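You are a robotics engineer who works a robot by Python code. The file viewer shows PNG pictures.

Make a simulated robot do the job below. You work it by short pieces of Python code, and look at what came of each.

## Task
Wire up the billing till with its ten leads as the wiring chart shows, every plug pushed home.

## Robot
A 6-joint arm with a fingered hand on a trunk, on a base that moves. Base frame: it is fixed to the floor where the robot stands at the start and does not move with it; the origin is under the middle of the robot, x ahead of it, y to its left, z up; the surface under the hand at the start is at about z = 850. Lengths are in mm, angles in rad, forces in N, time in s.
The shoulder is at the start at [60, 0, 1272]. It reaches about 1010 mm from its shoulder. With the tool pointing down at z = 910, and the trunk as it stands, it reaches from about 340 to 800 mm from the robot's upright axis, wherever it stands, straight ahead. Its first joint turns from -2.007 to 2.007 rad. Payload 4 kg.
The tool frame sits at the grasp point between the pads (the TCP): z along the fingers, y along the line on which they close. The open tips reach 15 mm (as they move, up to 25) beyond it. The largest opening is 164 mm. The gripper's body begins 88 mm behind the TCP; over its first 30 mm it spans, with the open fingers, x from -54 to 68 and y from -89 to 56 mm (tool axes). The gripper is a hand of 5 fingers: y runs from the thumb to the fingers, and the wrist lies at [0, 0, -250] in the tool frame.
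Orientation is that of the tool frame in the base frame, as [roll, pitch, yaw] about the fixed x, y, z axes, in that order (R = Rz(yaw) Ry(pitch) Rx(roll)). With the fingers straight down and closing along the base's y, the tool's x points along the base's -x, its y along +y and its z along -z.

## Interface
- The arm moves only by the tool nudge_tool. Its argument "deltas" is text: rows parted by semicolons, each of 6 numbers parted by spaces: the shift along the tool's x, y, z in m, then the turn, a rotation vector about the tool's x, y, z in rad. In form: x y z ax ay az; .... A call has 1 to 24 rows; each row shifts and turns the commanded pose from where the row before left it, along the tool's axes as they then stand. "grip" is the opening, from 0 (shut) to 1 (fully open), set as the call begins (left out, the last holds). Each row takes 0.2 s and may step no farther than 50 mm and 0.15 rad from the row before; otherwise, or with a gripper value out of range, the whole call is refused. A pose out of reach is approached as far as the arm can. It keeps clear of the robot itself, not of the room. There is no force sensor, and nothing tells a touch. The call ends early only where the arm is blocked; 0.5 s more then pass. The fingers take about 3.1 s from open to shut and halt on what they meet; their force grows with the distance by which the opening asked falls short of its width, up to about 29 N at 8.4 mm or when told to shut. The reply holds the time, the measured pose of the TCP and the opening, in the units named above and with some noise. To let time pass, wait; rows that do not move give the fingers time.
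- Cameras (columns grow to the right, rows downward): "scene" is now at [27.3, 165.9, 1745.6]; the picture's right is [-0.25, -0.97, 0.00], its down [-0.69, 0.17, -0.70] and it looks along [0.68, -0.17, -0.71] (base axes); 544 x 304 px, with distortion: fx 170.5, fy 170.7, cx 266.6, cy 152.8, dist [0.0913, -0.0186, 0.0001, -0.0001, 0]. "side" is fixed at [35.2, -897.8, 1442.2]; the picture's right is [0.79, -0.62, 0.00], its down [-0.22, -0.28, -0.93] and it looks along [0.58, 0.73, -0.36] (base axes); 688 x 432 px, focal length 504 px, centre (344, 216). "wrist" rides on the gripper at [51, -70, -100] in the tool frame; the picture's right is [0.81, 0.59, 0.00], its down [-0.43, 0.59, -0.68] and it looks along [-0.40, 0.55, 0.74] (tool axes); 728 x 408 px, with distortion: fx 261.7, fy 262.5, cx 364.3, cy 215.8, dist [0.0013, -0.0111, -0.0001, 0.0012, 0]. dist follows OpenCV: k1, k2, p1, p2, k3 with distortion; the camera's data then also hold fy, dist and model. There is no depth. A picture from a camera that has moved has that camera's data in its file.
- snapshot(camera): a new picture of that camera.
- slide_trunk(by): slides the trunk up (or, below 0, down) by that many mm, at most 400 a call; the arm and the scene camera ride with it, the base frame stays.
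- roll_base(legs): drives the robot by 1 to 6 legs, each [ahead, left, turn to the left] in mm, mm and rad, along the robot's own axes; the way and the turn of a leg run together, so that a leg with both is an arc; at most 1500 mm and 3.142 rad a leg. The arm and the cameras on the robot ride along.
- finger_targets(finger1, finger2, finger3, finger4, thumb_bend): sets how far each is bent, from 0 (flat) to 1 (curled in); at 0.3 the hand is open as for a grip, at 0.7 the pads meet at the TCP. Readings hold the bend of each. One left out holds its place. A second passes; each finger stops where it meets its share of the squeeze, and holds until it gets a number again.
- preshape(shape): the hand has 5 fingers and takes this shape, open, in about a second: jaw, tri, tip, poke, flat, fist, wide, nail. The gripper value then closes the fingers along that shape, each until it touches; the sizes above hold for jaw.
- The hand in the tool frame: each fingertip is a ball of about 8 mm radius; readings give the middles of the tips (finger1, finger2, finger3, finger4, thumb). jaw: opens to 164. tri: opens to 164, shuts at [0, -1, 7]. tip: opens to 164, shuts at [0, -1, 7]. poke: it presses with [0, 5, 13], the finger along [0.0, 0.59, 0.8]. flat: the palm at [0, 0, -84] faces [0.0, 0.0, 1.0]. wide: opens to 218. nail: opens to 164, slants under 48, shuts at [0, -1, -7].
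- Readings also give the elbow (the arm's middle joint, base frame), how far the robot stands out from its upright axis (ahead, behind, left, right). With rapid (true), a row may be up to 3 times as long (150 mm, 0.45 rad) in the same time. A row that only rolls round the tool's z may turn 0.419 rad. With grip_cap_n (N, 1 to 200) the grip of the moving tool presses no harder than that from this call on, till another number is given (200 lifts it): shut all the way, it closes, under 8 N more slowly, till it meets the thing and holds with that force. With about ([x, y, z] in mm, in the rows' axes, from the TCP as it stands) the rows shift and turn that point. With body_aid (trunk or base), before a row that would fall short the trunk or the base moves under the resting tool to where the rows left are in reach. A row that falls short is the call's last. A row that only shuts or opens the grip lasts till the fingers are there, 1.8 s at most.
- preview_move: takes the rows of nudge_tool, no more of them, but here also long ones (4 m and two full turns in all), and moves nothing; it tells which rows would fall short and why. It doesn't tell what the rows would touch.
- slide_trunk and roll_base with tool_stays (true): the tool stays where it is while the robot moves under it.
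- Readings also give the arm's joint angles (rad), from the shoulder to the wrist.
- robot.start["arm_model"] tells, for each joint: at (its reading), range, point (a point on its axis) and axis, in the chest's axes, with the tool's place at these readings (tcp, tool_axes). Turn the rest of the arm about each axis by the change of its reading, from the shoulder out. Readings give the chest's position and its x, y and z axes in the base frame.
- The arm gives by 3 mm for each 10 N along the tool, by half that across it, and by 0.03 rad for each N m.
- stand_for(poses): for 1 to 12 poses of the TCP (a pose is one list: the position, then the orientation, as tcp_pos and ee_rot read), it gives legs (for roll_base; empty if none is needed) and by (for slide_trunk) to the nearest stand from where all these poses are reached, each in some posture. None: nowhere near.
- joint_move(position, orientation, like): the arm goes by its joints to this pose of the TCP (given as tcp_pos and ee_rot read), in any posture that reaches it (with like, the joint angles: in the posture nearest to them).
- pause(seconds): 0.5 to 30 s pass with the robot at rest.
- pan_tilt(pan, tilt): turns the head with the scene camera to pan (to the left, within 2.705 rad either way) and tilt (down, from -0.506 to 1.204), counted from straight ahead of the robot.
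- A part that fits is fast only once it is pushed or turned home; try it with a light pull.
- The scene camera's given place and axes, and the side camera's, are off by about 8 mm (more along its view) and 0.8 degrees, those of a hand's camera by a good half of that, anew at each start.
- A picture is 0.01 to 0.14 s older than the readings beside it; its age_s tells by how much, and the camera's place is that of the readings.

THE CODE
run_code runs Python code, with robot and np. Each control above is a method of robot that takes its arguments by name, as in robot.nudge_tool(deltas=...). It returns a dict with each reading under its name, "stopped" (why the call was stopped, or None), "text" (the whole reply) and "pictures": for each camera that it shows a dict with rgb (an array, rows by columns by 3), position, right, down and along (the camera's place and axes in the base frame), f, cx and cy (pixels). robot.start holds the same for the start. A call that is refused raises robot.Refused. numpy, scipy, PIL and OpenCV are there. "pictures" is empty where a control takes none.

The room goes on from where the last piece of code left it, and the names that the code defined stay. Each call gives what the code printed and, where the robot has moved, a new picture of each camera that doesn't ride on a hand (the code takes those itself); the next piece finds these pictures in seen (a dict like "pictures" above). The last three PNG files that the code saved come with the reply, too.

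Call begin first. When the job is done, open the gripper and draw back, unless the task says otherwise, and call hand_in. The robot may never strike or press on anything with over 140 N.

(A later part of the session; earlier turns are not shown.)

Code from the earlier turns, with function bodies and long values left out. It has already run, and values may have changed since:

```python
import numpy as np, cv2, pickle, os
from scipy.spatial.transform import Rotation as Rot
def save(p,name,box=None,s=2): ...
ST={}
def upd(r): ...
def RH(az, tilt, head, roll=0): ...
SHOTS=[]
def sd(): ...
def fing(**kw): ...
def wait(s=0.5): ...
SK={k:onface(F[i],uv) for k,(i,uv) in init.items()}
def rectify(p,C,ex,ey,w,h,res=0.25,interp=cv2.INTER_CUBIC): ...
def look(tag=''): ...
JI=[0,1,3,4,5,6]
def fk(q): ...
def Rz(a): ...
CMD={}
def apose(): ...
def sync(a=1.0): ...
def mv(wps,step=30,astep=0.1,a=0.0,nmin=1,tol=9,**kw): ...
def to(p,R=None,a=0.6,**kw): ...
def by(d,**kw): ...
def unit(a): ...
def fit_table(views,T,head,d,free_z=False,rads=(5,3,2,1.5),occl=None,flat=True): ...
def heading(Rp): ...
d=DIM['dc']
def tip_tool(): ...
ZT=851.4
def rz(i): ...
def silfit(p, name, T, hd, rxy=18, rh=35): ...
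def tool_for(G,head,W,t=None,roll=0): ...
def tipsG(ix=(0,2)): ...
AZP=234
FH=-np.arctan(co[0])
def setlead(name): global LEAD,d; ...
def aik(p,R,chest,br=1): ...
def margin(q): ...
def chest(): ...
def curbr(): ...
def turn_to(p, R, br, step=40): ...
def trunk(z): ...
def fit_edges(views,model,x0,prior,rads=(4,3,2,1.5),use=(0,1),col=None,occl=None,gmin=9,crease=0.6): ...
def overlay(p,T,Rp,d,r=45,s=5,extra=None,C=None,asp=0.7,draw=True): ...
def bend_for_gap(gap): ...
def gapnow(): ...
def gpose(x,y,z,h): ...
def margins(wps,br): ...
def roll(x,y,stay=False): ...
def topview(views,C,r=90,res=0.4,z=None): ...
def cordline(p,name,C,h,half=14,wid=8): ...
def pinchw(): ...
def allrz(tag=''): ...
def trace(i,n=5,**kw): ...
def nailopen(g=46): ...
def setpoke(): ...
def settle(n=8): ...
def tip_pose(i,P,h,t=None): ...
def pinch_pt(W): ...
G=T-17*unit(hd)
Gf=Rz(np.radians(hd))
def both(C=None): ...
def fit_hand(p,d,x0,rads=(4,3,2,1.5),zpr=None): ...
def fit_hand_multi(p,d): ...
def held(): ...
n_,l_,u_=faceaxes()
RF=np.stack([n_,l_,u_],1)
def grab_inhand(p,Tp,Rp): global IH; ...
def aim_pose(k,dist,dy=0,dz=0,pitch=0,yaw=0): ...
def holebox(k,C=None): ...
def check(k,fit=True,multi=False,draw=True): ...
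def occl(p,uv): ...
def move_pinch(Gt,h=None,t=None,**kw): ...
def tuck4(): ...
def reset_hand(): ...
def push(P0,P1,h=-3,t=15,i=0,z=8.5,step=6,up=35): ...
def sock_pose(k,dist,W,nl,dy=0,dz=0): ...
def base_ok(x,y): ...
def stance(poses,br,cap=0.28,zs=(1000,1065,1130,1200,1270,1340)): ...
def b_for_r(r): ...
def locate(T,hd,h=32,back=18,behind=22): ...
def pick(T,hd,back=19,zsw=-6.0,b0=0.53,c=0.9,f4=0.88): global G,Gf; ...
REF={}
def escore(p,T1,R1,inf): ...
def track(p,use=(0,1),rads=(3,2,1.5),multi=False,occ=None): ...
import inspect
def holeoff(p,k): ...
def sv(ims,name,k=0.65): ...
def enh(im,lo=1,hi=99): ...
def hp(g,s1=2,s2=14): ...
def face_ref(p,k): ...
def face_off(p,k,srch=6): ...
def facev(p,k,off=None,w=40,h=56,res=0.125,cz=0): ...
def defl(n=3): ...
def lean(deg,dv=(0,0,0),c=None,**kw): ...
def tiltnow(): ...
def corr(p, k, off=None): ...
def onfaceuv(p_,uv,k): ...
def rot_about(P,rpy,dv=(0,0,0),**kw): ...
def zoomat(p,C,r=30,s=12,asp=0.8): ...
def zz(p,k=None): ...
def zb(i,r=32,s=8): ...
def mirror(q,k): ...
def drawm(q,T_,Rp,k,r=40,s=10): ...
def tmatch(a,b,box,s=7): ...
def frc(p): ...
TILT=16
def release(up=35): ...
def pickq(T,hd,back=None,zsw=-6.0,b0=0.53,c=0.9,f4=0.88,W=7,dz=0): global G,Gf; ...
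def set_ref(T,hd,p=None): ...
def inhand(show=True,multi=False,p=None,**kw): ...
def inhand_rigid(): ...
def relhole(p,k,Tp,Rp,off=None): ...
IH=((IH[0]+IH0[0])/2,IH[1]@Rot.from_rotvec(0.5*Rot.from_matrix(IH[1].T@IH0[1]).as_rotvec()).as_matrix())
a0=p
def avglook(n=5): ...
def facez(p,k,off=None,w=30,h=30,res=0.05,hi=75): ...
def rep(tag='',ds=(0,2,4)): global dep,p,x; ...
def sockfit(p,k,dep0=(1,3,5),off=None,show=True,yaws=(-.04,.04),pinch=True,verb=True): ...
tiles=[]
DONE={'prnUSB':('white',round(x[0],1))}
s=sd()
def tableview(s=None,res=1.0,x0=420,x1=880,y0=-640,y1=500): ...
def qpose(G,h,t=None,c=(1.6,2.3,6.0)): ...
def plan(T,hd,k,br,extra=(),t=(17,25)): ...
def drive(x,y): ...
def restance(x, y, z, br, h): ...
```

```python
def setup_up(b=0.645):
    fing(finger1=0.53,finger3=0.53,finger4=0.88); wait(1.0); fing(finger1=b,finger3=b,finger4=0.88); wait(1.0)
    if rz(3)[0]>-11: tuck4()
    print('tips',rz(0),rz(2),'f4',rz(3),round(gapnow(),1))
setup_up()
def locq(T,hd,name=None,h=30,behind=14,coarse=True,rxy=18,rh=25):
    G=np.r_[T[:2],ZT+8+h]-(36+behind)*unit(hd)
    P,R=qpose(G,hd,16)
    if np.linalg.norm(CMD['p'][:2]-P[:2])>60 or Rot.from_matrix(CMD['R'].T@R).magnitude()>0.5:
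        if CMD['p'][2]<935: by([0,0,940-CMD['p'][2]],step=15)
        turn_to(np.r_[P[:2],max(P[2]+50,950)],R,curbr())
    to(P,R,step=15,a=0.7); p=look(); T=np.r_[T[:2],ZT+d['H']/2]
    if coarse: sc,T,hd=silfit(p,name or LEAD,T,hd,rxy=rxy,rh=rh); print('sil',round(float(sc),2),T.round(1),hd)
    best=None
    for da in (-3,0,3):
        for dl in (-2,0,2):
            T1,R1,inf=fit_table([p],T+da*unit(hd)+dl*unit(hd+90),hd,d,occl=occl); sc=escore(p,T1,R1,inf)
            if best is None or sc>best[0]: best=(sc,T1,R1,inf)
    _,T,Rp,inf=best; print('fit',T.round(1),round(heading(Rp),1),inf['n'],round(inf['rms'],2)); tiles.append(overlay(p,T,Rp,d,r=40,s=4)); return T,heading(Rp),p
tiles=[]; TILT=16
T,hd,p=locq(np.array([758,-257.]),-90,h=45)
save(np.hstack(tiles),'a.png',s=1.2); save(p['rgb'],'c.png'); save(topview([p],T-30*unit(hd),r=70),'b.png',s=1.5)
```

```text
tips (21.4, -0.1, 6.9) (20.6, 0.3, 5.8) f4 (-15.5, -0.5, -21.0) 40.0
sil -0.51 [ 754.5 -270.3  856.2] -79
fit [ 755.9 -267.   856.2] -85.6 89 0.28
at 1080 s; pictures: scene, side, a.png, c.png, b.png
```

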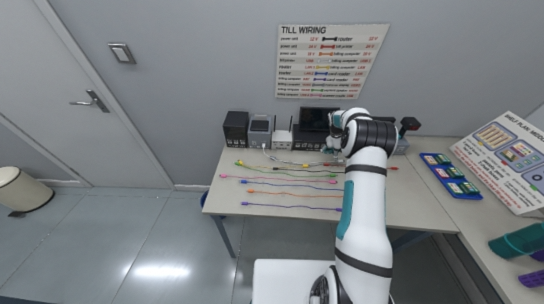

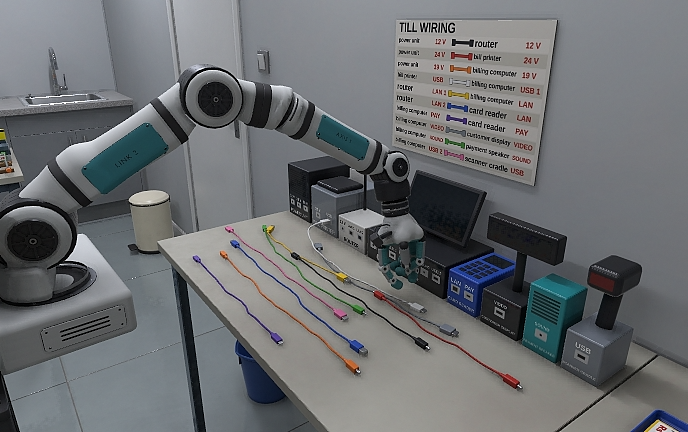

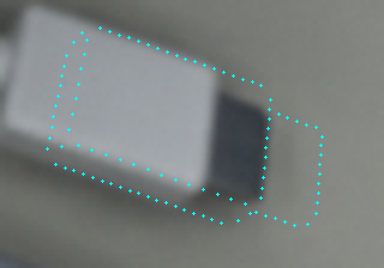

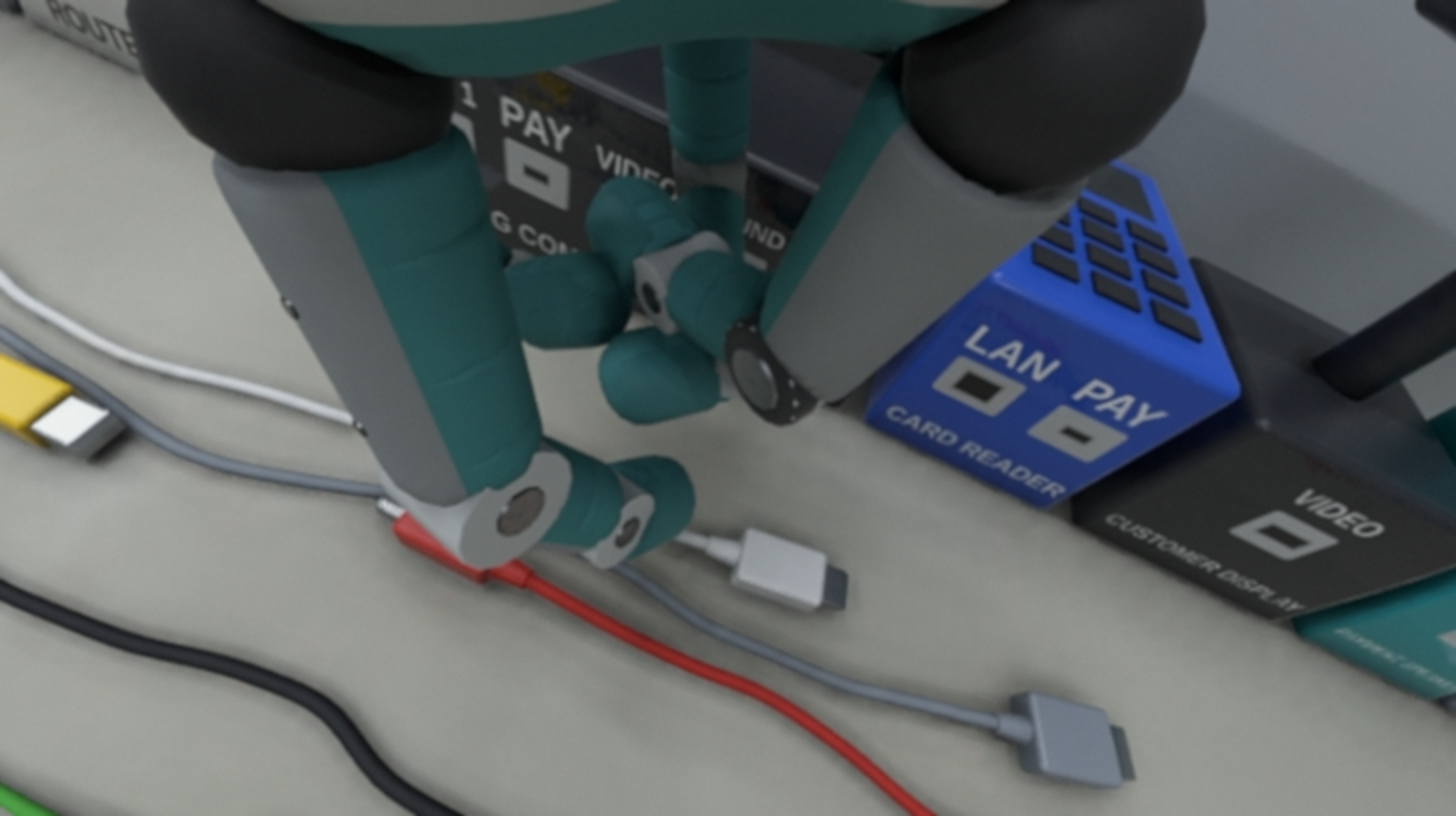

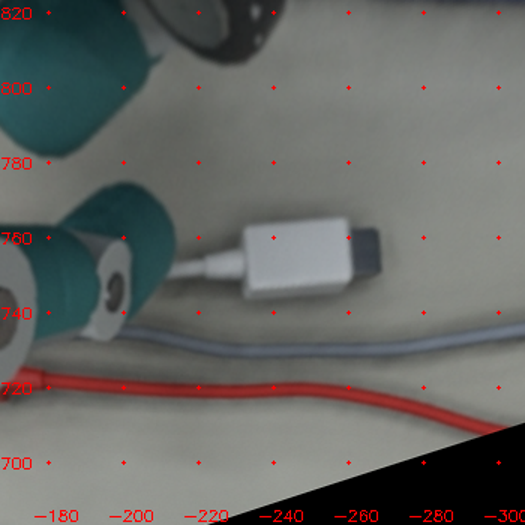

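```python
def refit(p,T,hd,das=(-9,-6,-3,0,3,6),dls=(-2,0,2)):
    best=None
    for da in das:
        for dl in dls:
            T1,R1,inf=fit_table([p],T+da*unit(hd)+dl*unit(hd+90),hd,d,occl=occl,rads=(3,2,1.5)); sc=escore(p,T1,R1,inf)
            if best is None or sc>best[0]: best=(sc,T1,R1,inf)
    _,T,Rp,inf=best; print('fit',T.round(1),round(heading(Rp),1),inf['n'],round(inf['rms'],2)); tiles.append(overlay(p,T,Rp,d,r=40,s=4,C=T-10*unit(hd))); return T,heading(Rp)
def locq(T,hd,name=None,h=30,behind=14,coarse=True,rxy=18,rh=25):
    G=np.r_[T[:2],ZT+8+h]-(36+behind)*unit(hd)
    P,R=qpose(G,hd,16)
    if np.linalg.norm(CMD['p'][:2]-P[:2])>60 or Rot.from_matrix(CMD['R'].T@R).magnitude()>0.5:
        if CMD['p'][2]<935: by([0,0,940-CMD['p'][2]],step=15)
        turn_to(np.r_[P[:2],max(P[2]+50,950)],R,curbr())
    to(P,R,step=15,a=0.7); p=look(); T=np.r_[T[:2],ZT+d['H']/2]
    if coarse and LEAD not in('white',): sc,T,hd=silfit(p,name or LEAD,T,hd,rxy=rxy,rh=rh); print('sil',round(float(sc),2),T.round(1),hd)
    T,hd=refit(p,T,hd); return T,hd,p
def grab(T,hd,back=None,dz=0,c=0.9):
    global G,Gf
    back=d['L']+8.5 if back is None else back
    G=T-back*unit(hd); G[2]=ZT+8+dz; Gf=Rz(np.radians(hd))
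    tt=tip_tool(); cc=(tt[0]+tt[2])/2; cc=np.array([1.6,2.3,cc[2]+0.5])
    to(*qpose(G+[0,0,14],hd,16,cc),a=0.6,step=12); to(*qpose(G+[0,0,5],hd,16,cc),a=0.5,step=5); to(*qpose(G,hd,16,cc),a=0,step=3)
    print(' open',tipsG(),defl(1)[0])
    fing(finger1=c,finger3=c); print(' shut',tipsG(),rz(0),rz(2),round(gapnow(),1),defl(1)[0])
tiles=[]
T,hd=refit(p,np.array([755,-259,856.2]),-86)
fing(finger1=0.675,finger3=0.675); print(rz(0),rz(2))
grab(T,hd); p,T1,R1=set_ref(T,hd)
by([0,0,8],step=2,a=0); inhand()
save(np.hstack(tiles),'a.png',s=1.4); save(SHOTS and look()['rgb'],'c.png')
```

```text
fit [ 755.4 -259.3  856.2] -85.2 128 0.27
(15.3, 2.0, 7.3) (15.3, -0.1, 6.8)
 open [[-3.6, -13.4, 0.0], [-3.4, 13.6, 0.5]] [-1.   1.1  0.3]
 shut [[2.6, -4.1, 9.9], [1.7, 6.5, 4.5]] (1.8, -4.5, -1.0) (6.8, 3.6, 3.9) 12.0 [-1.2  1.1 -0.1]
ref [ 34.6  -1.7 -10.5   0.1   0.    1.5] n 112 0.22 tips roll,yaw [-26.8   5.1]
inhand [-1.7 -1.2 -0.3 -3.  -3.4 -0.3] n 59 0.24 tip(tool) [-22.7 -33.7  20.8] gap 11.3
at 1086 s; pictures: scene, side, a.png, c.png
```

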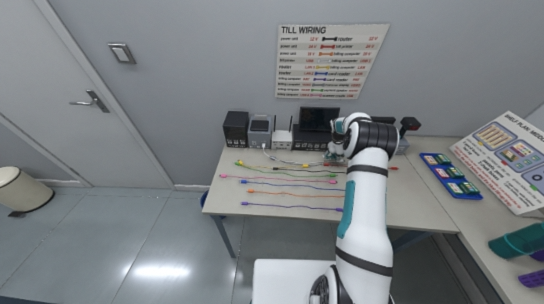

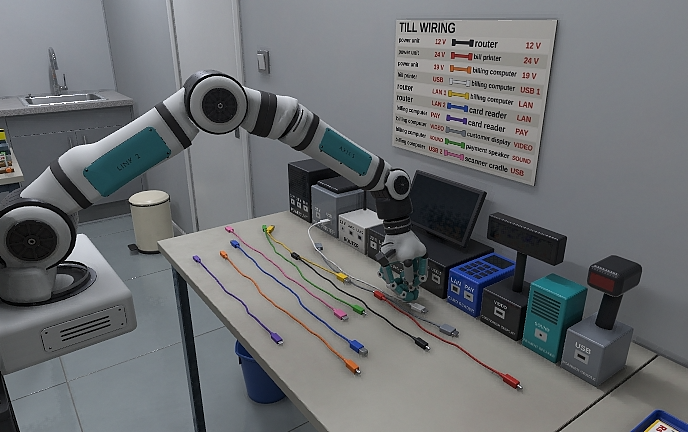

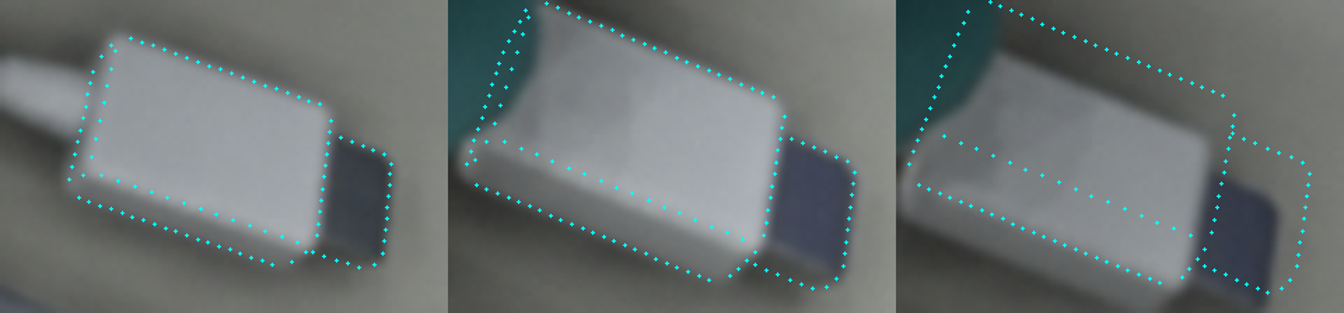

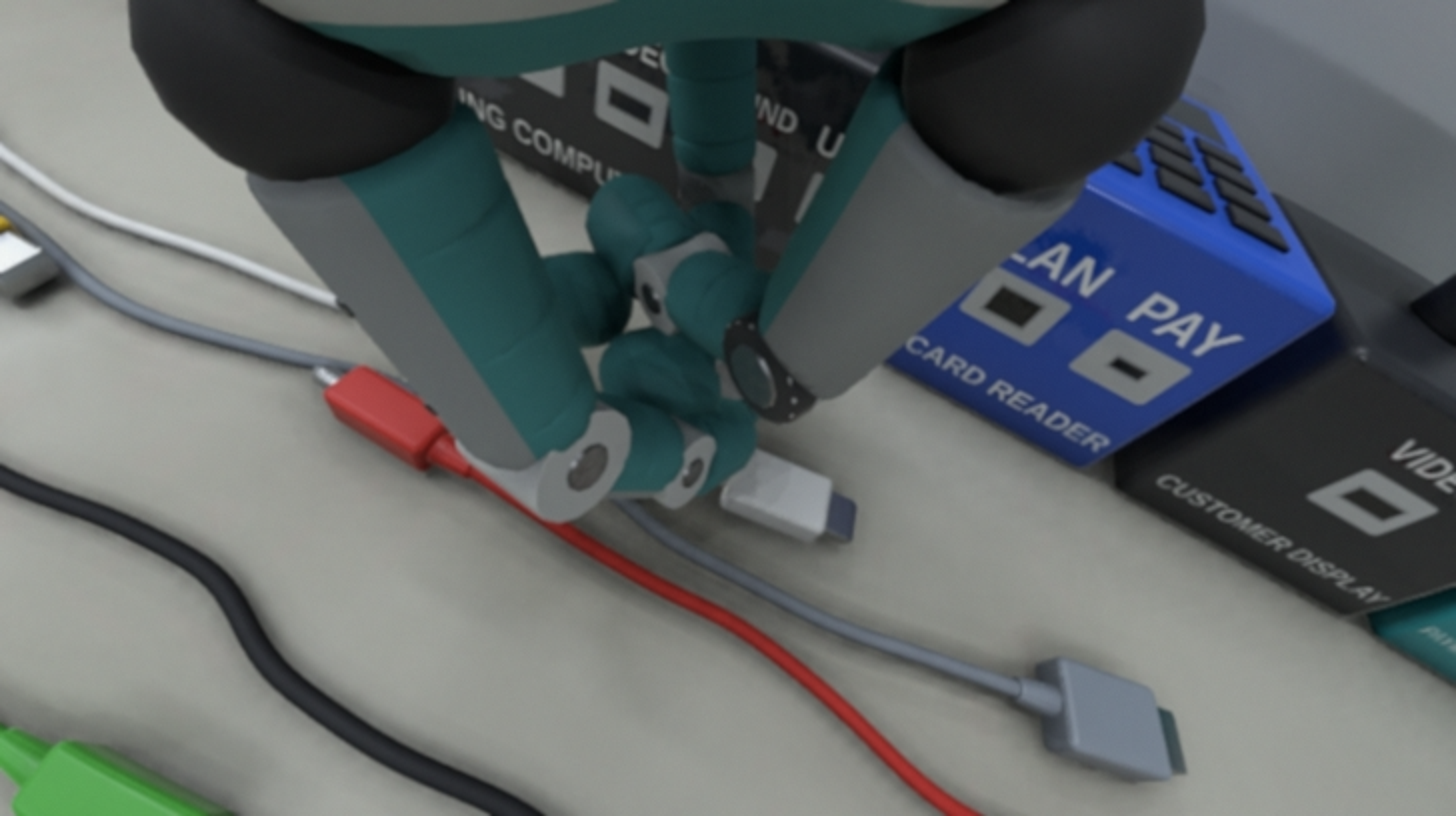

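```python
tiles=[]
fing(finger1=0.66,finger3=0.66); by([0,0,10],step=4,a=0.5); fing(finger1=0.672,finger3=0.672); print(rz(0),rz(2))
T,hd,p=locq(T1,heading(R1),h=22,behind=10)
grab(T,hd,back=d['L']+7,dz=-0.8,c=0.725); p,T1,R1=set_ref(T,hd)
by([0,0,8],step=2,a=0); p,Tp,Rp=inhand()
save(np.hstack(tiles),'a.png',s=1.4)
```

```text
(13.7, -0.2, 7.1) (14.2, -0.7, 7.5)
fit [ 757.2 -261.7  856.2] -83.6 136 0.3
 open [[-1.5, -14.1, 0.6], [-2.4, 12.3, -0.0]] [-1.   0.   0.3]
 shut [[-0.3, -11.9, 2.4], [-0.2, 9.5, 1.9]] (11.3, -1.2, 7.4) (10.6, 1.0, 7.9) 21.5 [-0.9  0.5  1.9]
ref [34.3  0.7 -4.6  0.5  0.1  0.5] n 122 0.3 tips roll,yaw [-1.3 -0.5]
inhand [-1.8  0.7 -3.1  1.1  0.5  1.1] n 65 0.28 tip(tool) [-22.  -27.   26.7] gap 27.2
at 1094 s; pictures: scene, side, a.png
```

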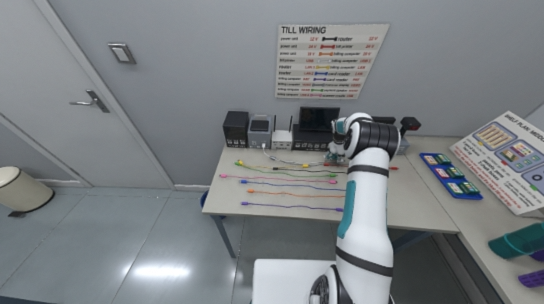

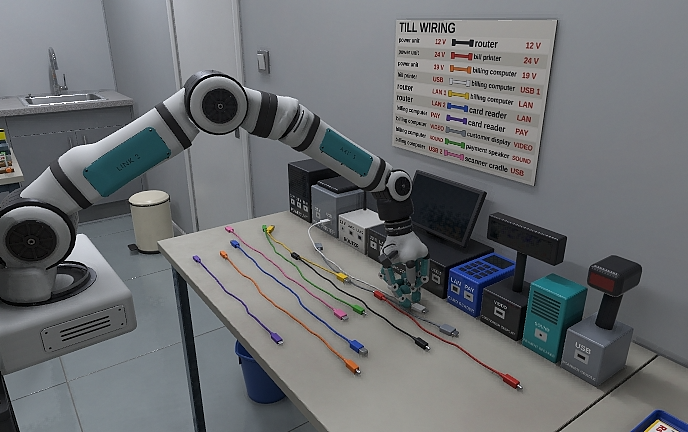

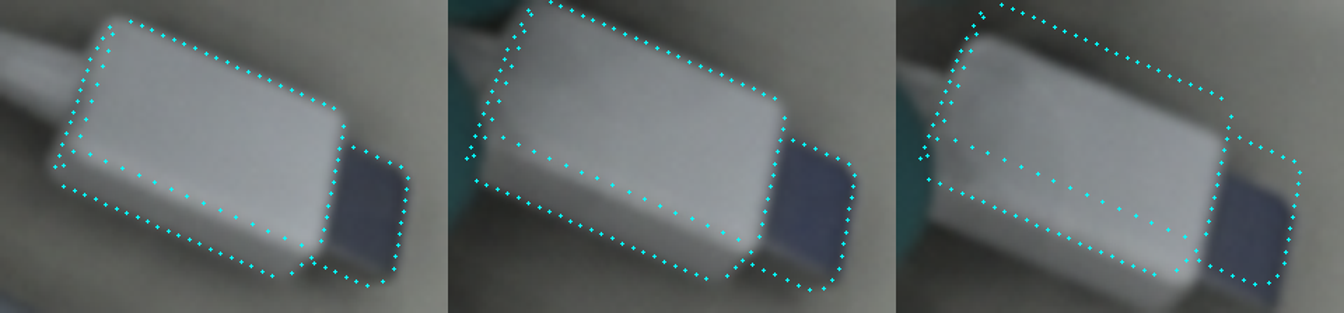

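```python
tiles=[]
fing(finger1=0.672,finger3=0.672); print(rz(0),rz(2))
T,hd,p=locq(T1,heading(R1),h=22,behind=10)
grab(T,hd,back=d['L']+7,dz=0.7,c=0.725); p,T1,R1=set_ref(T,hd)
by([0,0,8],step=2,a=0); p,Tp,Rp=inhand()
save(np.hstack(tiles),'a.png',s=1.4)
```

```text
(15.6, -0.4, 7.6) (13.6, -0.5, 7.4)
fit [ 757.3 -262.6  856.3] -83.1 136 0.33
 open [[-2.7, -15.0, 0.2], [-3.0, 12.7, 0.3]] [-0.2  1.   0.2]
 shut [[1.0, -4.7, 4.2], [0.5, 6.1, 3.4]] (4.3, -1.6, 4.9) (6.1, 1.5, 5.5) 10.9 [-0.3  1.   0.4]
ref [33.8 -0.4 -7.8  0.2  0.   0.6] n 109 0.23 tips roll,yaw [-4.   2.4]
inhand [ 0.  -2.  -0.1  7.1  4.8  4.3] n 128 0.21 tip(tool) [-23.5 -28.   27.5] gap 10.9
at 1100 s; pictures: scene, side, a.png
```

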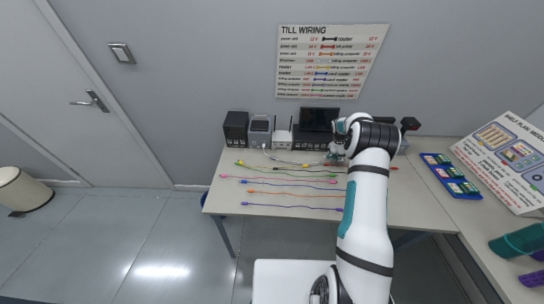

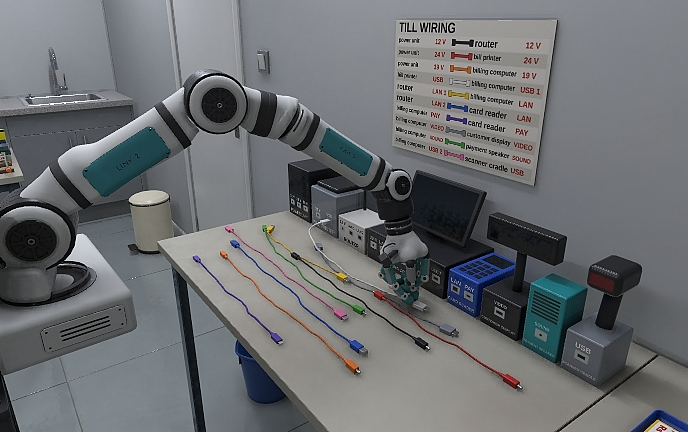

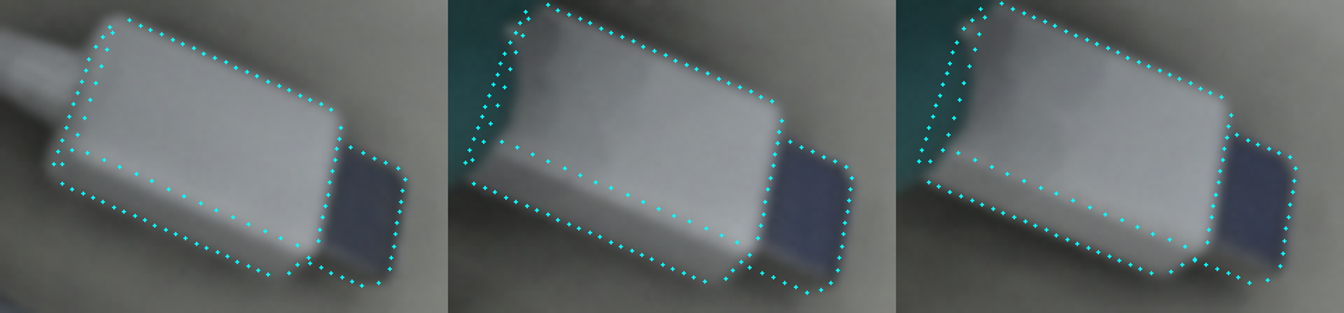

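```python
tiles=[]
by([4,0,-7],step=3,a=0); G=G+[4,0,0]
fing(finger1=0.65,finger3=0.66); print(tipsG(),defl(1)[0])
fing(finger1=0.60); print(tipsG(),defl(1)[0])
fing(finger1=0.56); print(tipsG(),defl(1)[0])
fing(finger1=0.62)
by([0,0,30],step=8,a=0.5); p=look(); save(topview([p],G,r=70),'b.png',s=1.5); save(p['rgb'],'c.png',s=1.5)
```

```text
[[-4.5, -17.6, 0.8], [-3.4, 15.7, 0.9]] [ 0.2  1.4 -1.5]
[[-6.8, -27.1, -0.7], [-3.6, 16.2, 0.7]] [ 0.3  1.3 -1.4]
[[-9.0, -34.0, -0.1], [-3.7, 16.3, 0.8]] [ 0.3  1.4 -1.3]
at 1107 s; pictures: scene, side, b.png, c.png
```

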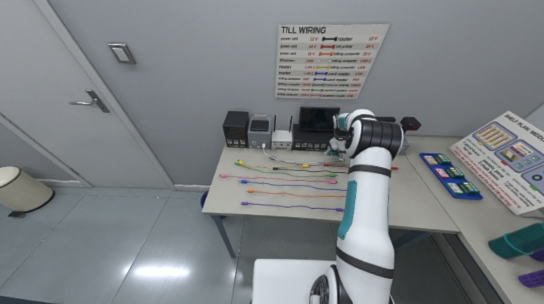

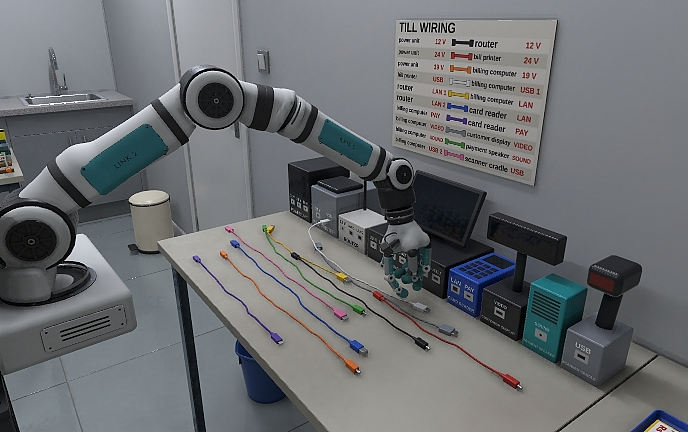

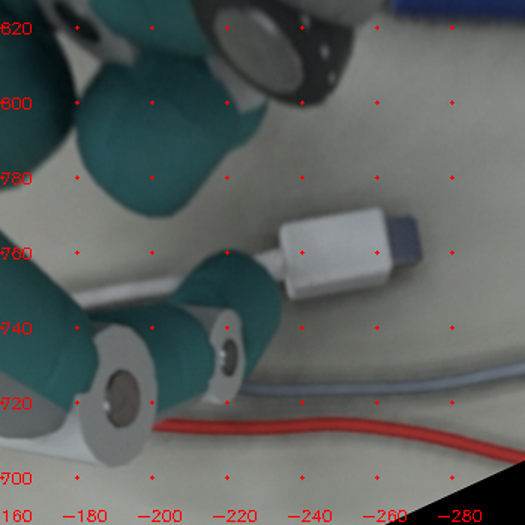

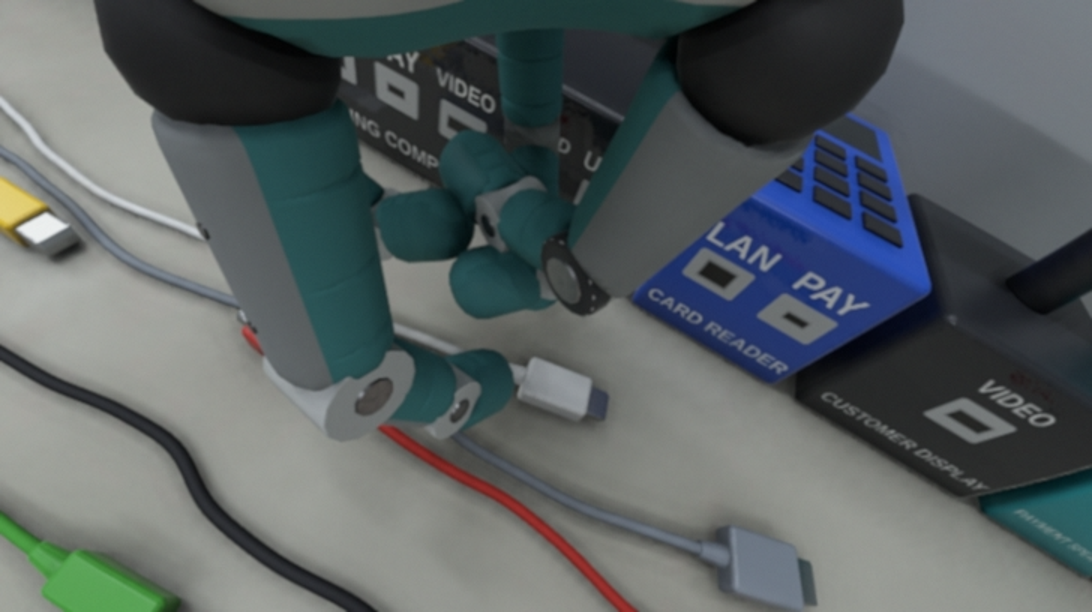

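```python
def pickq(T,hd,back=None,zsw=-4.5,b0=0.53,c=0.9,f4=0.88,W=7,dz=0,dh=0,dl=0):
    global G,Gf
    back=d['L']+5.5 if back is None else back
    G=T-back*unit(hd)+dl*unit(hd+90); G[2]=ZT+8+dz; Gf=Rz(np.radians(hd)); k4={} if f4 is None else dict(finger4=f4); h=hd+dh
    to(*tool_for(G+[0,0,18],h,W),a=0.6,step=15); to(*tool_for(G+[0,0,5],h,W),a=0.5,step=6); to(*tool_for(G,h,W),a=0); ez=apose()[0][2]-CMD['p'][2]
    fing(finger1=b0,finger3=b0,**k4); z1=(rz(0)[2]+rz(2)[2])/2
    wait(float(np.clip((zsw-z1)/15,0.5,1.2)))
    s1=(rz(0),rz(2)); fing(finger1=c,finger3=c,**k4); print(' ez',round(ez,1),'z1',round(z1,1),'start',s1); print(' shut',tipsG(),rz(0),rz(2),'f4',rz(3),'gap',round(gapnow(),1),'ez',round(apose()[0][2]-CMD['p'][2],1))
def locf(T,hd,h=32,behind=10,coarse=True,rxy=18,rh=25,dh=0):
    G=np.r_[T[:2],ZT+8+h]-(32+behind)*unit(hd)
    P,R=tool_for(G,hd+dh,7)
    if np.linalg.norm(CMD['p'][:2]-P[:2])>60 or Rot.from_matrix(CMD['R'].T@R).magnitude()>0.5:
        if CMD['p'][2]<935: by([0,0,940-CMD['p'][2]],step=15)
        turn_to(np.r_[P[:2],max(P[2]+50,950)],R,curbr())
    to(P,R,step=15,a=0.7); p=look(); T=np.r_[T[:2],ZT+d['H']/2]
    if coarse and LEAD not in('white',): sc,T,hd=silfit(p,LEAD,T,hd,rxy=rxy,rh=rh); print('sil',round(float(sc),2),T.round(1),hd)
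    T,hd=refit(p,T,hd); return T,hd,p
tiles=[]
by([-15,0,45],step=12,a=0.5); reset_hand()
T,hd,p=locf(np.array([762,-262.]),-82,dh=8)
pickq(T,hd,dh=8); p,T1,R1=set_ref(T,hd)
by([0,0,8],step=2,a=0); p,Tp,Rp=inhand()
save(np.hstack(tiles),'a.png',s=1.4)
```

```text
fit [ 762.4 -262.6  856.2] -80.1 133 0.34
 ez 0.5 z1 -19.4 start ((28.1, 0.2, -5.6), (29.4, 0.0, -5.4))
 shut [[2.3, -7.8, 4.5], [-1.5, 9.6, 2.1]] (6.1, -1.0, -8.2) (12.0, 0.8, -6.2) f4 (-14.4, -0.8, -22.3) gap 18.0 ez 0.8
ref [35.9 -4.7 -6.7  0.  -0.5  2. ] n 62 0.18 tips roll,yaw [-7.9  4.3]
inhand [-0.   0.2  0.1  2.7 -0.7  1.6] n 97 0.22 tip(tool) [-22.9 -31.8  11.1] gap 18.0
at 1123 s; pictures: scene, side, a.png
```

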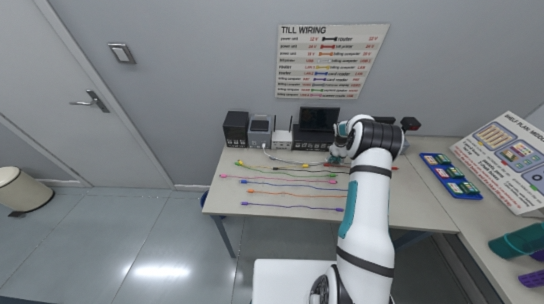

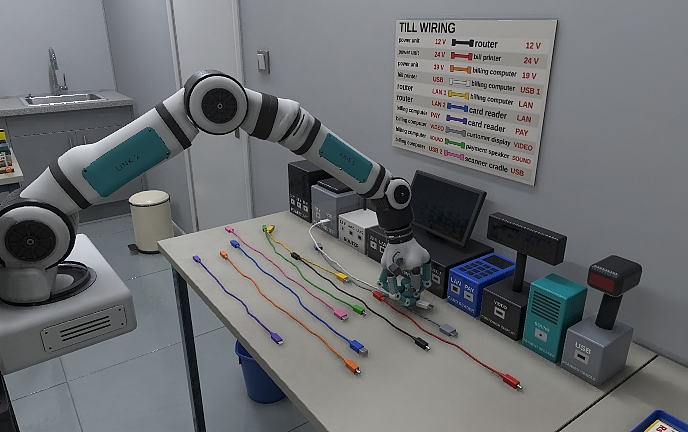

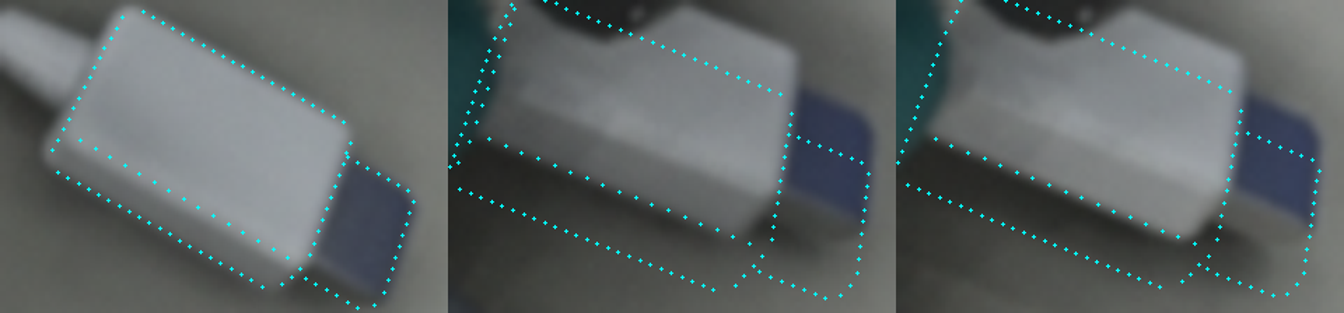

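```python
RN=RH(AZP,16,0).T
IHS={}
def ihfit(p=None,new=False,show=True,use=(0,1),tight=1.0):
    global IH
    p=look() if p is None else p
    if new:
        tt=p['tips']; IHS['O']=(tt[0]+tt[2])/2; v=(tt[2]-tt[0])@RN; IHS['pr']=np.array([d['L']+8.7,0,-2.7,0.7*np.arctan2(v[2],v[1]),0,-0.5*np.arctan2(v[0],v[1])]); IHS['x']=IHS['pr'].copy()
    O=IHS['O']; pr=IHS['pr']; sig=np.array([2.5,1.0,1.0,.09,.1,.12])*tight
    def model(x,p_):
        Rt=RN@Rot.from_euler('xyz',x[3:]).as_matrix(); return p_['tcp']+p_['R']@(O+Rt@x[:3]),p_['R']@Rt,d
    x0=IHS['x']; starts=[x0+[a,0,0,r,b,c] for a in (-2,2) for r in (0,) for b in (-.12,0,.12) for c in (-.16,-.08,0,.08,.16)] if new else [x0]+[x0+[0,0,0,0,b,c] for b,c in ((.06,0),(-.06,0),(0,.06),(0,-.06),(.12,0),(-.12,0))]
    best=None
    for s0 in starts:
        x,inf=fit_edges([p],model,s0,lambda x:(x-pr)/sig,rads=(3,2,1.5),occl=occl,use=use); sc=escore(p,*model(x,p)[:2],inf)-0.5*(((x-pr)/sig)**2).sum()
        if best is None or sc>best[0]: best=(sc,x,inf)
    sc,x,inf=best; IHS['x']=x; IHS['n']=inf['n']; Tp,Rp,_=model(x,p); grab_inhand(p,Tp,Rp); REF['x']=x.copy()
    print('ih',x[:3].round(1),np.degrees(x[3:]).round(1),'n',inf['n'],round(inf['rms'],2),'sc',round(sc),'tip',IH[0].round(1),'gap',round(float(np.linalg.norm(p['tips'][0]-p['tips'][2])),1))
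    if show: tiles.append(overlay(p,Tp,Rp,d,r=40,s=4,C=Tp-8*Rp[:,0]))
    return p,Tp,Rp
tiles=[]
import time; t0=time.time()
p,Tp,Rp=ihfit(new=True); print(time.time()-t0)
by([0,0,15],step=4,a=0.3); p,Tp,Rp=ihfit()
save(np.hstack(tiles),'a.png',s=2)
```

```text
ih [35.  -0.1 -3.5] [-10.8   0.7   0.9] n 104 0.19 sc 71 tip [-25.  -29.7   8.6] gap 18.0
14.334456205368042
ih [34.8 -0.5 -3.2] [-11.3   0.7   1.3] n 110 0.17 sc 65 tip [-24.8 -29.7   8.2] gap 18.0
at 1124 s; pictures: scene, side, a.png
```

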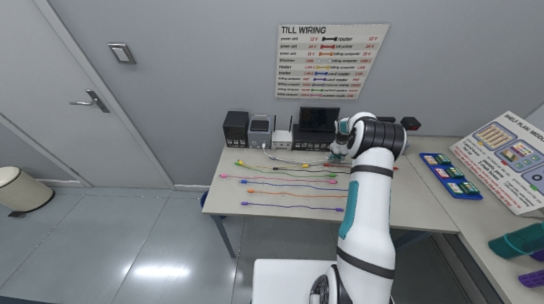

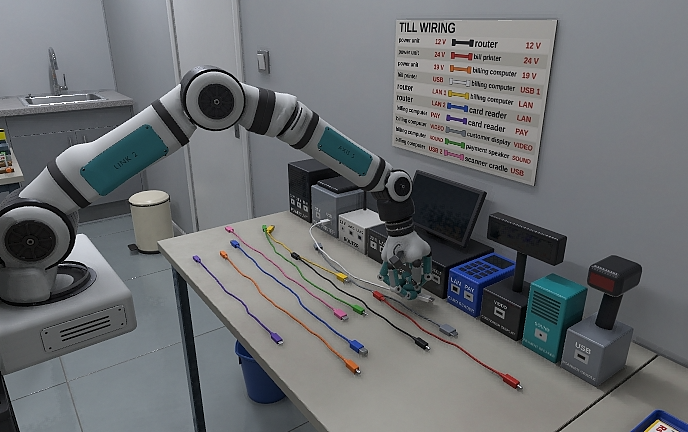

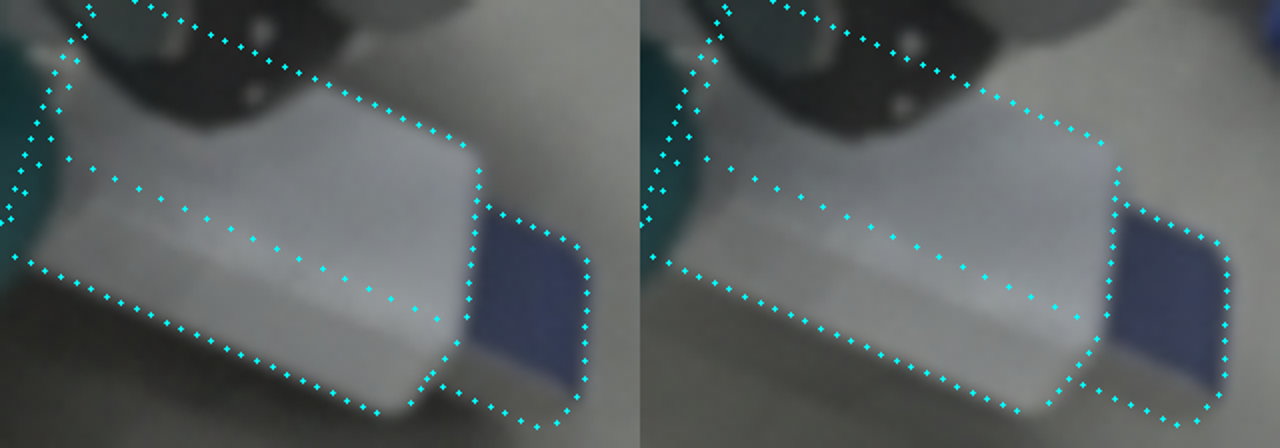

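```python
def slow_turn(p,R,br,step=10,astep=0.08):
    q0=np.array(ST['joint angles'])[JI]; q1=aik(p,R,chest(),br); assert q1 is not None and margin(q1)>0.0,(q1,margin(q1))
    n=int(max(2,np.ceil(abs(q1-q0).max()/0.3))); wps=[]; pa=CMD['p']; Ra=CMD['R']; big=Rot.from_matrix(Ra.T@R).magnitude()>2.4
    for s in (np.arange(n)+1)/n:
        Rr=fk(q0+(q1-q0)*s)[1] if big else Ra@Rot.from_rotvec(s*Rot.from_matrix(Ra.T@R).as_rotvec()).as_matrix(); wps.append((pa+(p-pa)*s,Rr if s<1 else R))
    m=margins(wps,br); assert min(m)>0.0,m
    return mv(wps,step=step,astep=astep,a=0.7)
def carry(k,z=925,dist=75,pitch=-2):
    br=curbr(); dz=z-pinchw()[2]
    if dz>2: by([0,0,dz],step=5,a=0.3)
    slow_turn(*aim_pose(k,dist,0,z-SK[k][2]-4,pitch=pitch),br); print('carried, gap',round(gapnow(),1),'q',ST['joint angles'])
OFFS={}
def ready(k,pitch=-2,dist=40):
    p,Tp,Rp=ihfit(); ps=[aim_pose(k,dist,0,2,pitch=pitch),aim_pose(k,-d['nl']-8,0,0,pitch=pitch)]; P_,R_=ps[1]
    Q=Rot.from_rotvec(-np.radians(max(0,24-np.degrees(np.arcsin(R_[:,2]@n_))))*l_).as_matrix(); ps.append((P_,Q@R_)); m=margins(ps,curbr()); print('margins',m,'fwd tilt',round(np.degrees(np.arcsin(R_[:,2]@n_)),1)); assert min(m[:2])>0.02
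    to(*ps[0],step=6,a=0.7); p,Tp,Rp=ihfit(); off,sc=face_ref(p,k); OFFS[k]=off; print('hole',off,sc); tiles.append(cv2.resize(facev(p,k,off=off),None,fx=0.5,fy=0.5)); return p
tiles=[]; K='cmpU1'
carry(K); p=ready(K)
save(np.hstack([t[:224] for t in tiles]),'a.png',s=2); save(p['rgb'],'c.png',s=1.5)
```

```text
Traceback (most recent call last):
  File "code149", line 19, in <module>
    carry(K); p=ready(K)
    ~~~~~^^^
  File "code149", line 12, in carry
    slow_turn(*aim_pose(k,dist,0,z-SK[k][2]-4,pitch=pitch),br); print('carried, gap',round(gapnow(),1),'q',ST['joint angles'])
    ~~~~~~~~~^^^^^^^^^^^^^^^^^^^^^^^^^^^^^^^^^^^^^^^^^^^^^^^^^
  File "code149", line 3, in slow_turn
    q0=np.array(ST['joint angles'])[JI]; q1=aik(p,R,chest(),br); assert q1 is not None and margin(q1)>0.0,(q1,margin(q1))
                                                                        ^^^^^^^^^^^^^^^^^^^^^^^^^^^^^^^^^
AssertionError: (array([ 0.219,  0.595,  1.751,  0.466,  0.549, -3.008]), np.float64(-0.00800224954758022))
at 1126 s; pictures: scene, side
```

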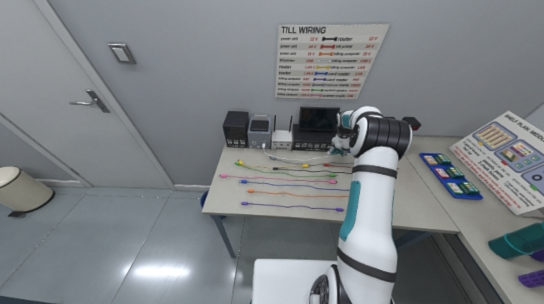

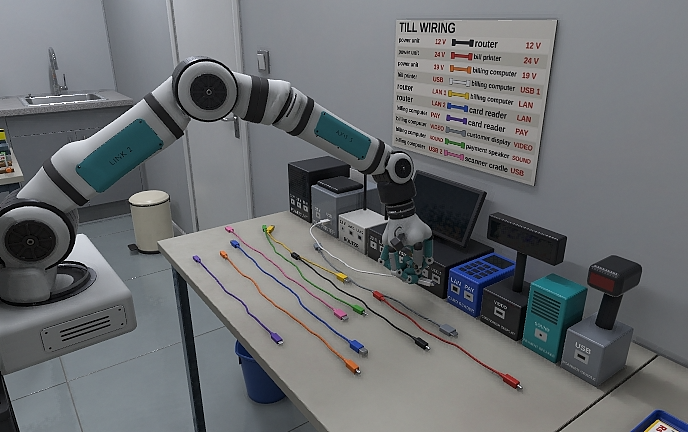

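```python
def ins_poses(k,pitch=-2):
    ps=[aim_pose(k,75,0,25,pitch=pitch),aim_pose(k,40,0,2,pitch=pitch),aim_pose(k,-d['nl']-10,0,0,pitch=pitch)]; P_,R_=ps[2]
    Q=Rot.from_rotvec(-np.radians(max(0,24-np.degrees(np.arcsin(R_[:,2]@n_))))*l_).as_matrix(); return ps+[(P_,Q@R_)]
def ensure(k,need=0.13):
    br=curbr(); ps=ins_poses(k); m=margins(ps,br)
    if min(m)>=need: return
    cz=chest()[2]; s=stance(ps+[(CMD['p'],CMD['R'])],br,cap=0.22); print('margins',m,'->',s); assert s[0]>0.04
    if abs(s[3]-cz)>8: trunk(s[3])
    if np.hypot(s[1]-ST['robot x, y, heading'][0],s[2]-ST['robot x, y, heading'][1])>8: roll(s[1],s[2],stay=True)
    print(margins(ps,br))
tiles=[]
ensure(K); carry(K); p=ready(K)
save(np.hstack([t[:224] for t in tiles]),'a.png',s=2); save(p['rgb'],'c.png',s=1.5)
```

```text
margins [-0.01, 0.02, 0.12, -0.02] -> (0.23, 0, -75, 1132.5)
base [2.7, -68.2, 0.003] tcp [759.3, -232.1, 917.3] q [0.143, 0.922, 0.0, 1.136, -0.298, 0.976, -1.246] []
[0.22, 0.24, 0.31, 0.22]
carried, gap 18.0 q [0.075, 0.663, 0.0, 1.628, 0.372, 0.548, -2.782]
ih [36.   1.1 -3.7] [-14.4   4.3   6.3] n 119 0.23 sc 77 tip [-28.7 -26.3  11.8] gap 18.0
margins [0.22, 0.32, 0.28] fwd tilt 22.1
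ih [36.5  1.1 -3.6] [-14.9   7.6   7.1] n 116 0.24 sc 70 tip [-28.8 -25.4  14.2] gap 16.8
hole [ 0.    1.09 -0.55] 0.99
at 1135 s; pictures: scene, side, a.png, c.png
```

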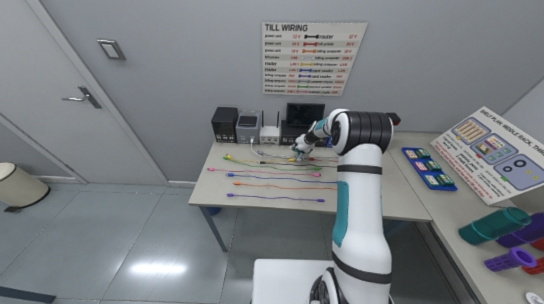

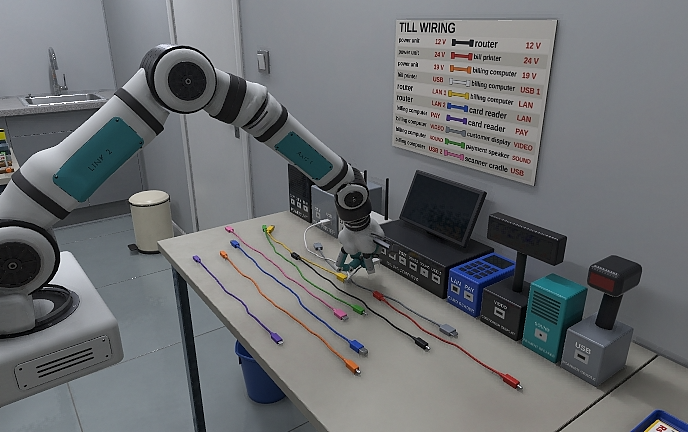

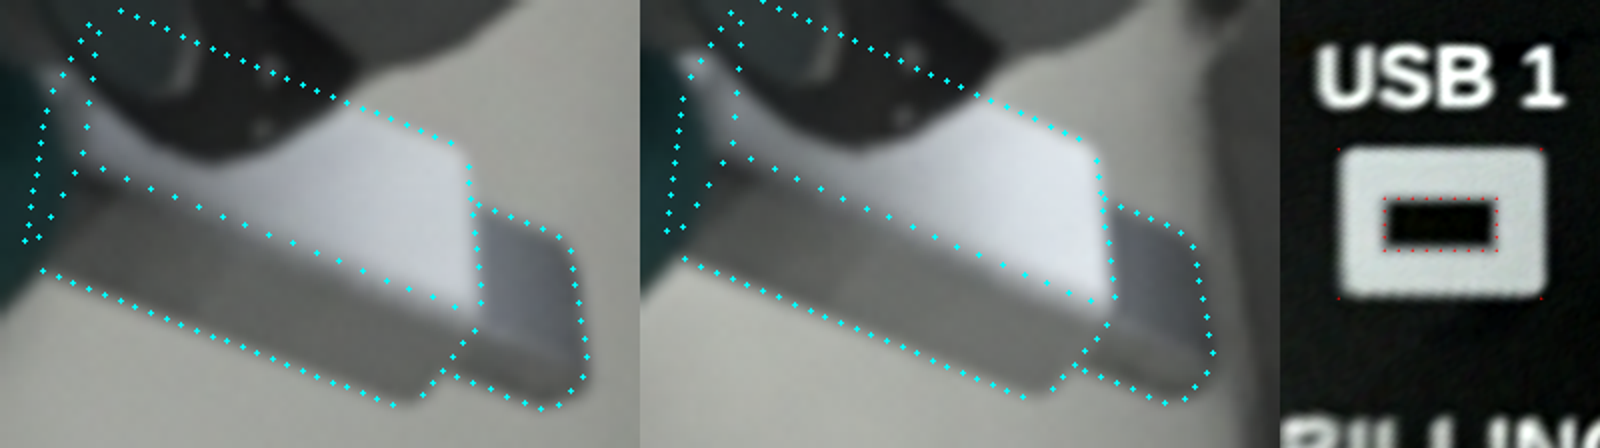

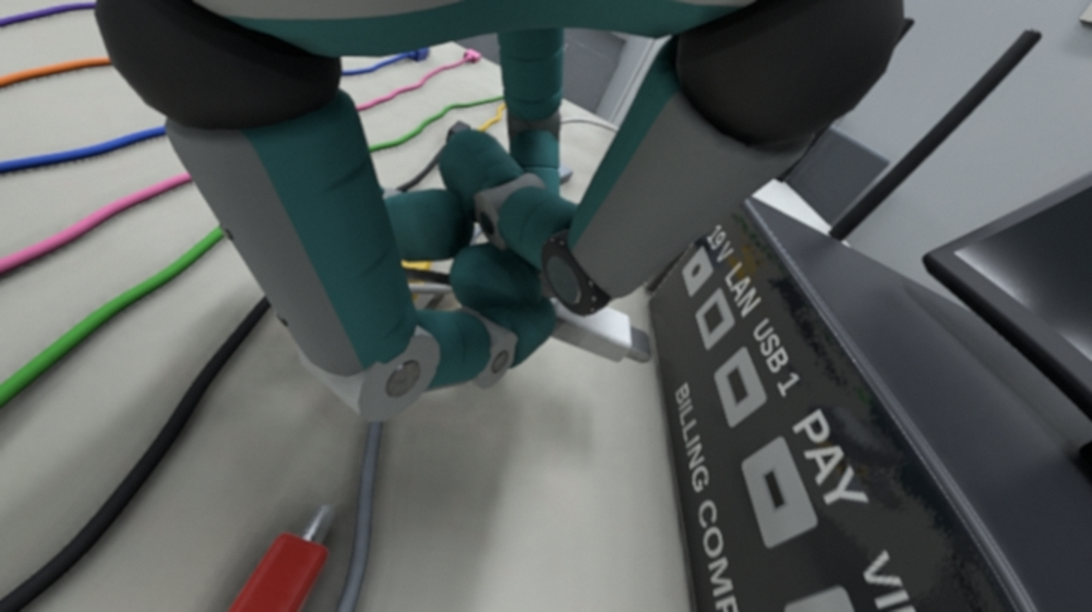

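```python
def setIH(x):
    global IH
    Rt=RN@Rot.from_euler('xyz',x[3:]).as_matrix(); IH=(IHS['O']+Rt@(x[:3]+[d['nl'],0,0]),Rt)
def tiprel(p,k,off=None):
    q=corr(p,k,off); return (q['tcp']+q['R']@IH[0]-SK[k])@RF
def contactfit(p,k,n0=0.3):
    # the nose touches the face: that fixes its place along the line of sight
    q=corr(p,k); tip=q['tcp']+q['R']@IH[0]; r=tip-q['position']; t=((SK[k]+n0*n_-q['position'])@n_)/(r@n_); return ((q['position']+t*r-SK[k])@RF)
def touch(k,pitch=-2,over=2.0,dy=0,dz=0):
    global a0
    o=OFFS[k]; xs=[IHS['x']]
    to(*aim_pose(k,25,o[1],o[2],pitch=pitch),step=5,a=0.6); ihfit(show=False); xs.append(IHS['x']); setIH(np.mean(xs[-2:],0))
    to(*aim_pose(k,13,o[1],o[2],pitch=pitch),step=4,a=0.5); p,_,_=ihfit(show=False); xs.append(IHS['x']); setIH(np.mean(xs[-3:],0)*.4+xs[-1]*.6); o1=face_off(p,k)
    e=tiprel(p,k); print(' at13',e.round(1),o1)
    by(RF@np.array([-5-e[0],(dy-e[1])*.8,(dz-e[2])*.8]),step=2.5,a=0)
    for it in range(3):
        p,_,_=ihfit(show=(it==0)); xs.append(IHS['x']); setIH(np.mean(xs[-3:],0)); e=tiprel(p,k); print(' at5',e.round(1),face_off(p,k))
        if np.hypot(e[1]-dy,e[2]-dz)<1.0: break
        by(RF@np.array([0,(dy-e[1])*.7,(dz-e[2])*.7]),step=2,a=0)
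    a0=p; f0=facev(p,k); by(RF@np.array([over-e[0],(dy-e[1])*.4*(it<2),(dz-e[2])*.4*(it<2)]),step=1.2,a=0)
    p,_,_=ihfit(); print(' touch',tiprel(p,k).round(1),'on face',contactfit(p,k).round(1),'defl',defl(1)[0],'fingers',frc(p))
    save(np.hstack([f0,facev(p,k),cv2.resize(zoomat(p,SK[k],30,8),(560,448))]),'b.png',s=1); return p
tiles=[]
p=touch(K)
save(np.hstack(tiles),'a.png',s=1.5)
```

```text
ih [35.3 -0.5 -3.1] [-12.2  10.7   7.2] n 25 0.25 sc 11 tip [-26.6 -24.8  15.1] gap 13.5
ih [35.2 -0.  -2.7] [-5.6  2.6 -2.2] n 27 0.35 sc 10 tip [-23.3 -30.8   9.3] gap 13.5
 at13 [-12.2  -4.8   2.4] (array([ 0.  ,  1.25, -1.25]), 0.87)
ih [35.9  0.1 -2.5] [-4.   3.5  1.8] n 29 0.35 sc 8 tip [-26.3 -29.2  10. ] gap 13.5
 at5 [-5.7 -0.2  0.2] (array([ 0.  ,  1.25, -1.25]), 0.88)
  face off [ 1.25 -1.25] 0.88
ih [37.4  0.  -2.6] [-9.9 10.6  7.6] n 40 0.3 sc 16 tip [-28.8 -25.6  15.6] gap 13.5
 touch [ 4.3  5.1 -3.8] on face [ 0.3 -0.5  0.4] defl [-0.8  0.8 -0.4] fingers [ 0.1 -0.1 -0.1 -0.3]
  face off [ 3. -1.] 0.88
at 1140 s; pictures: scene, side, b.png, a.png
```

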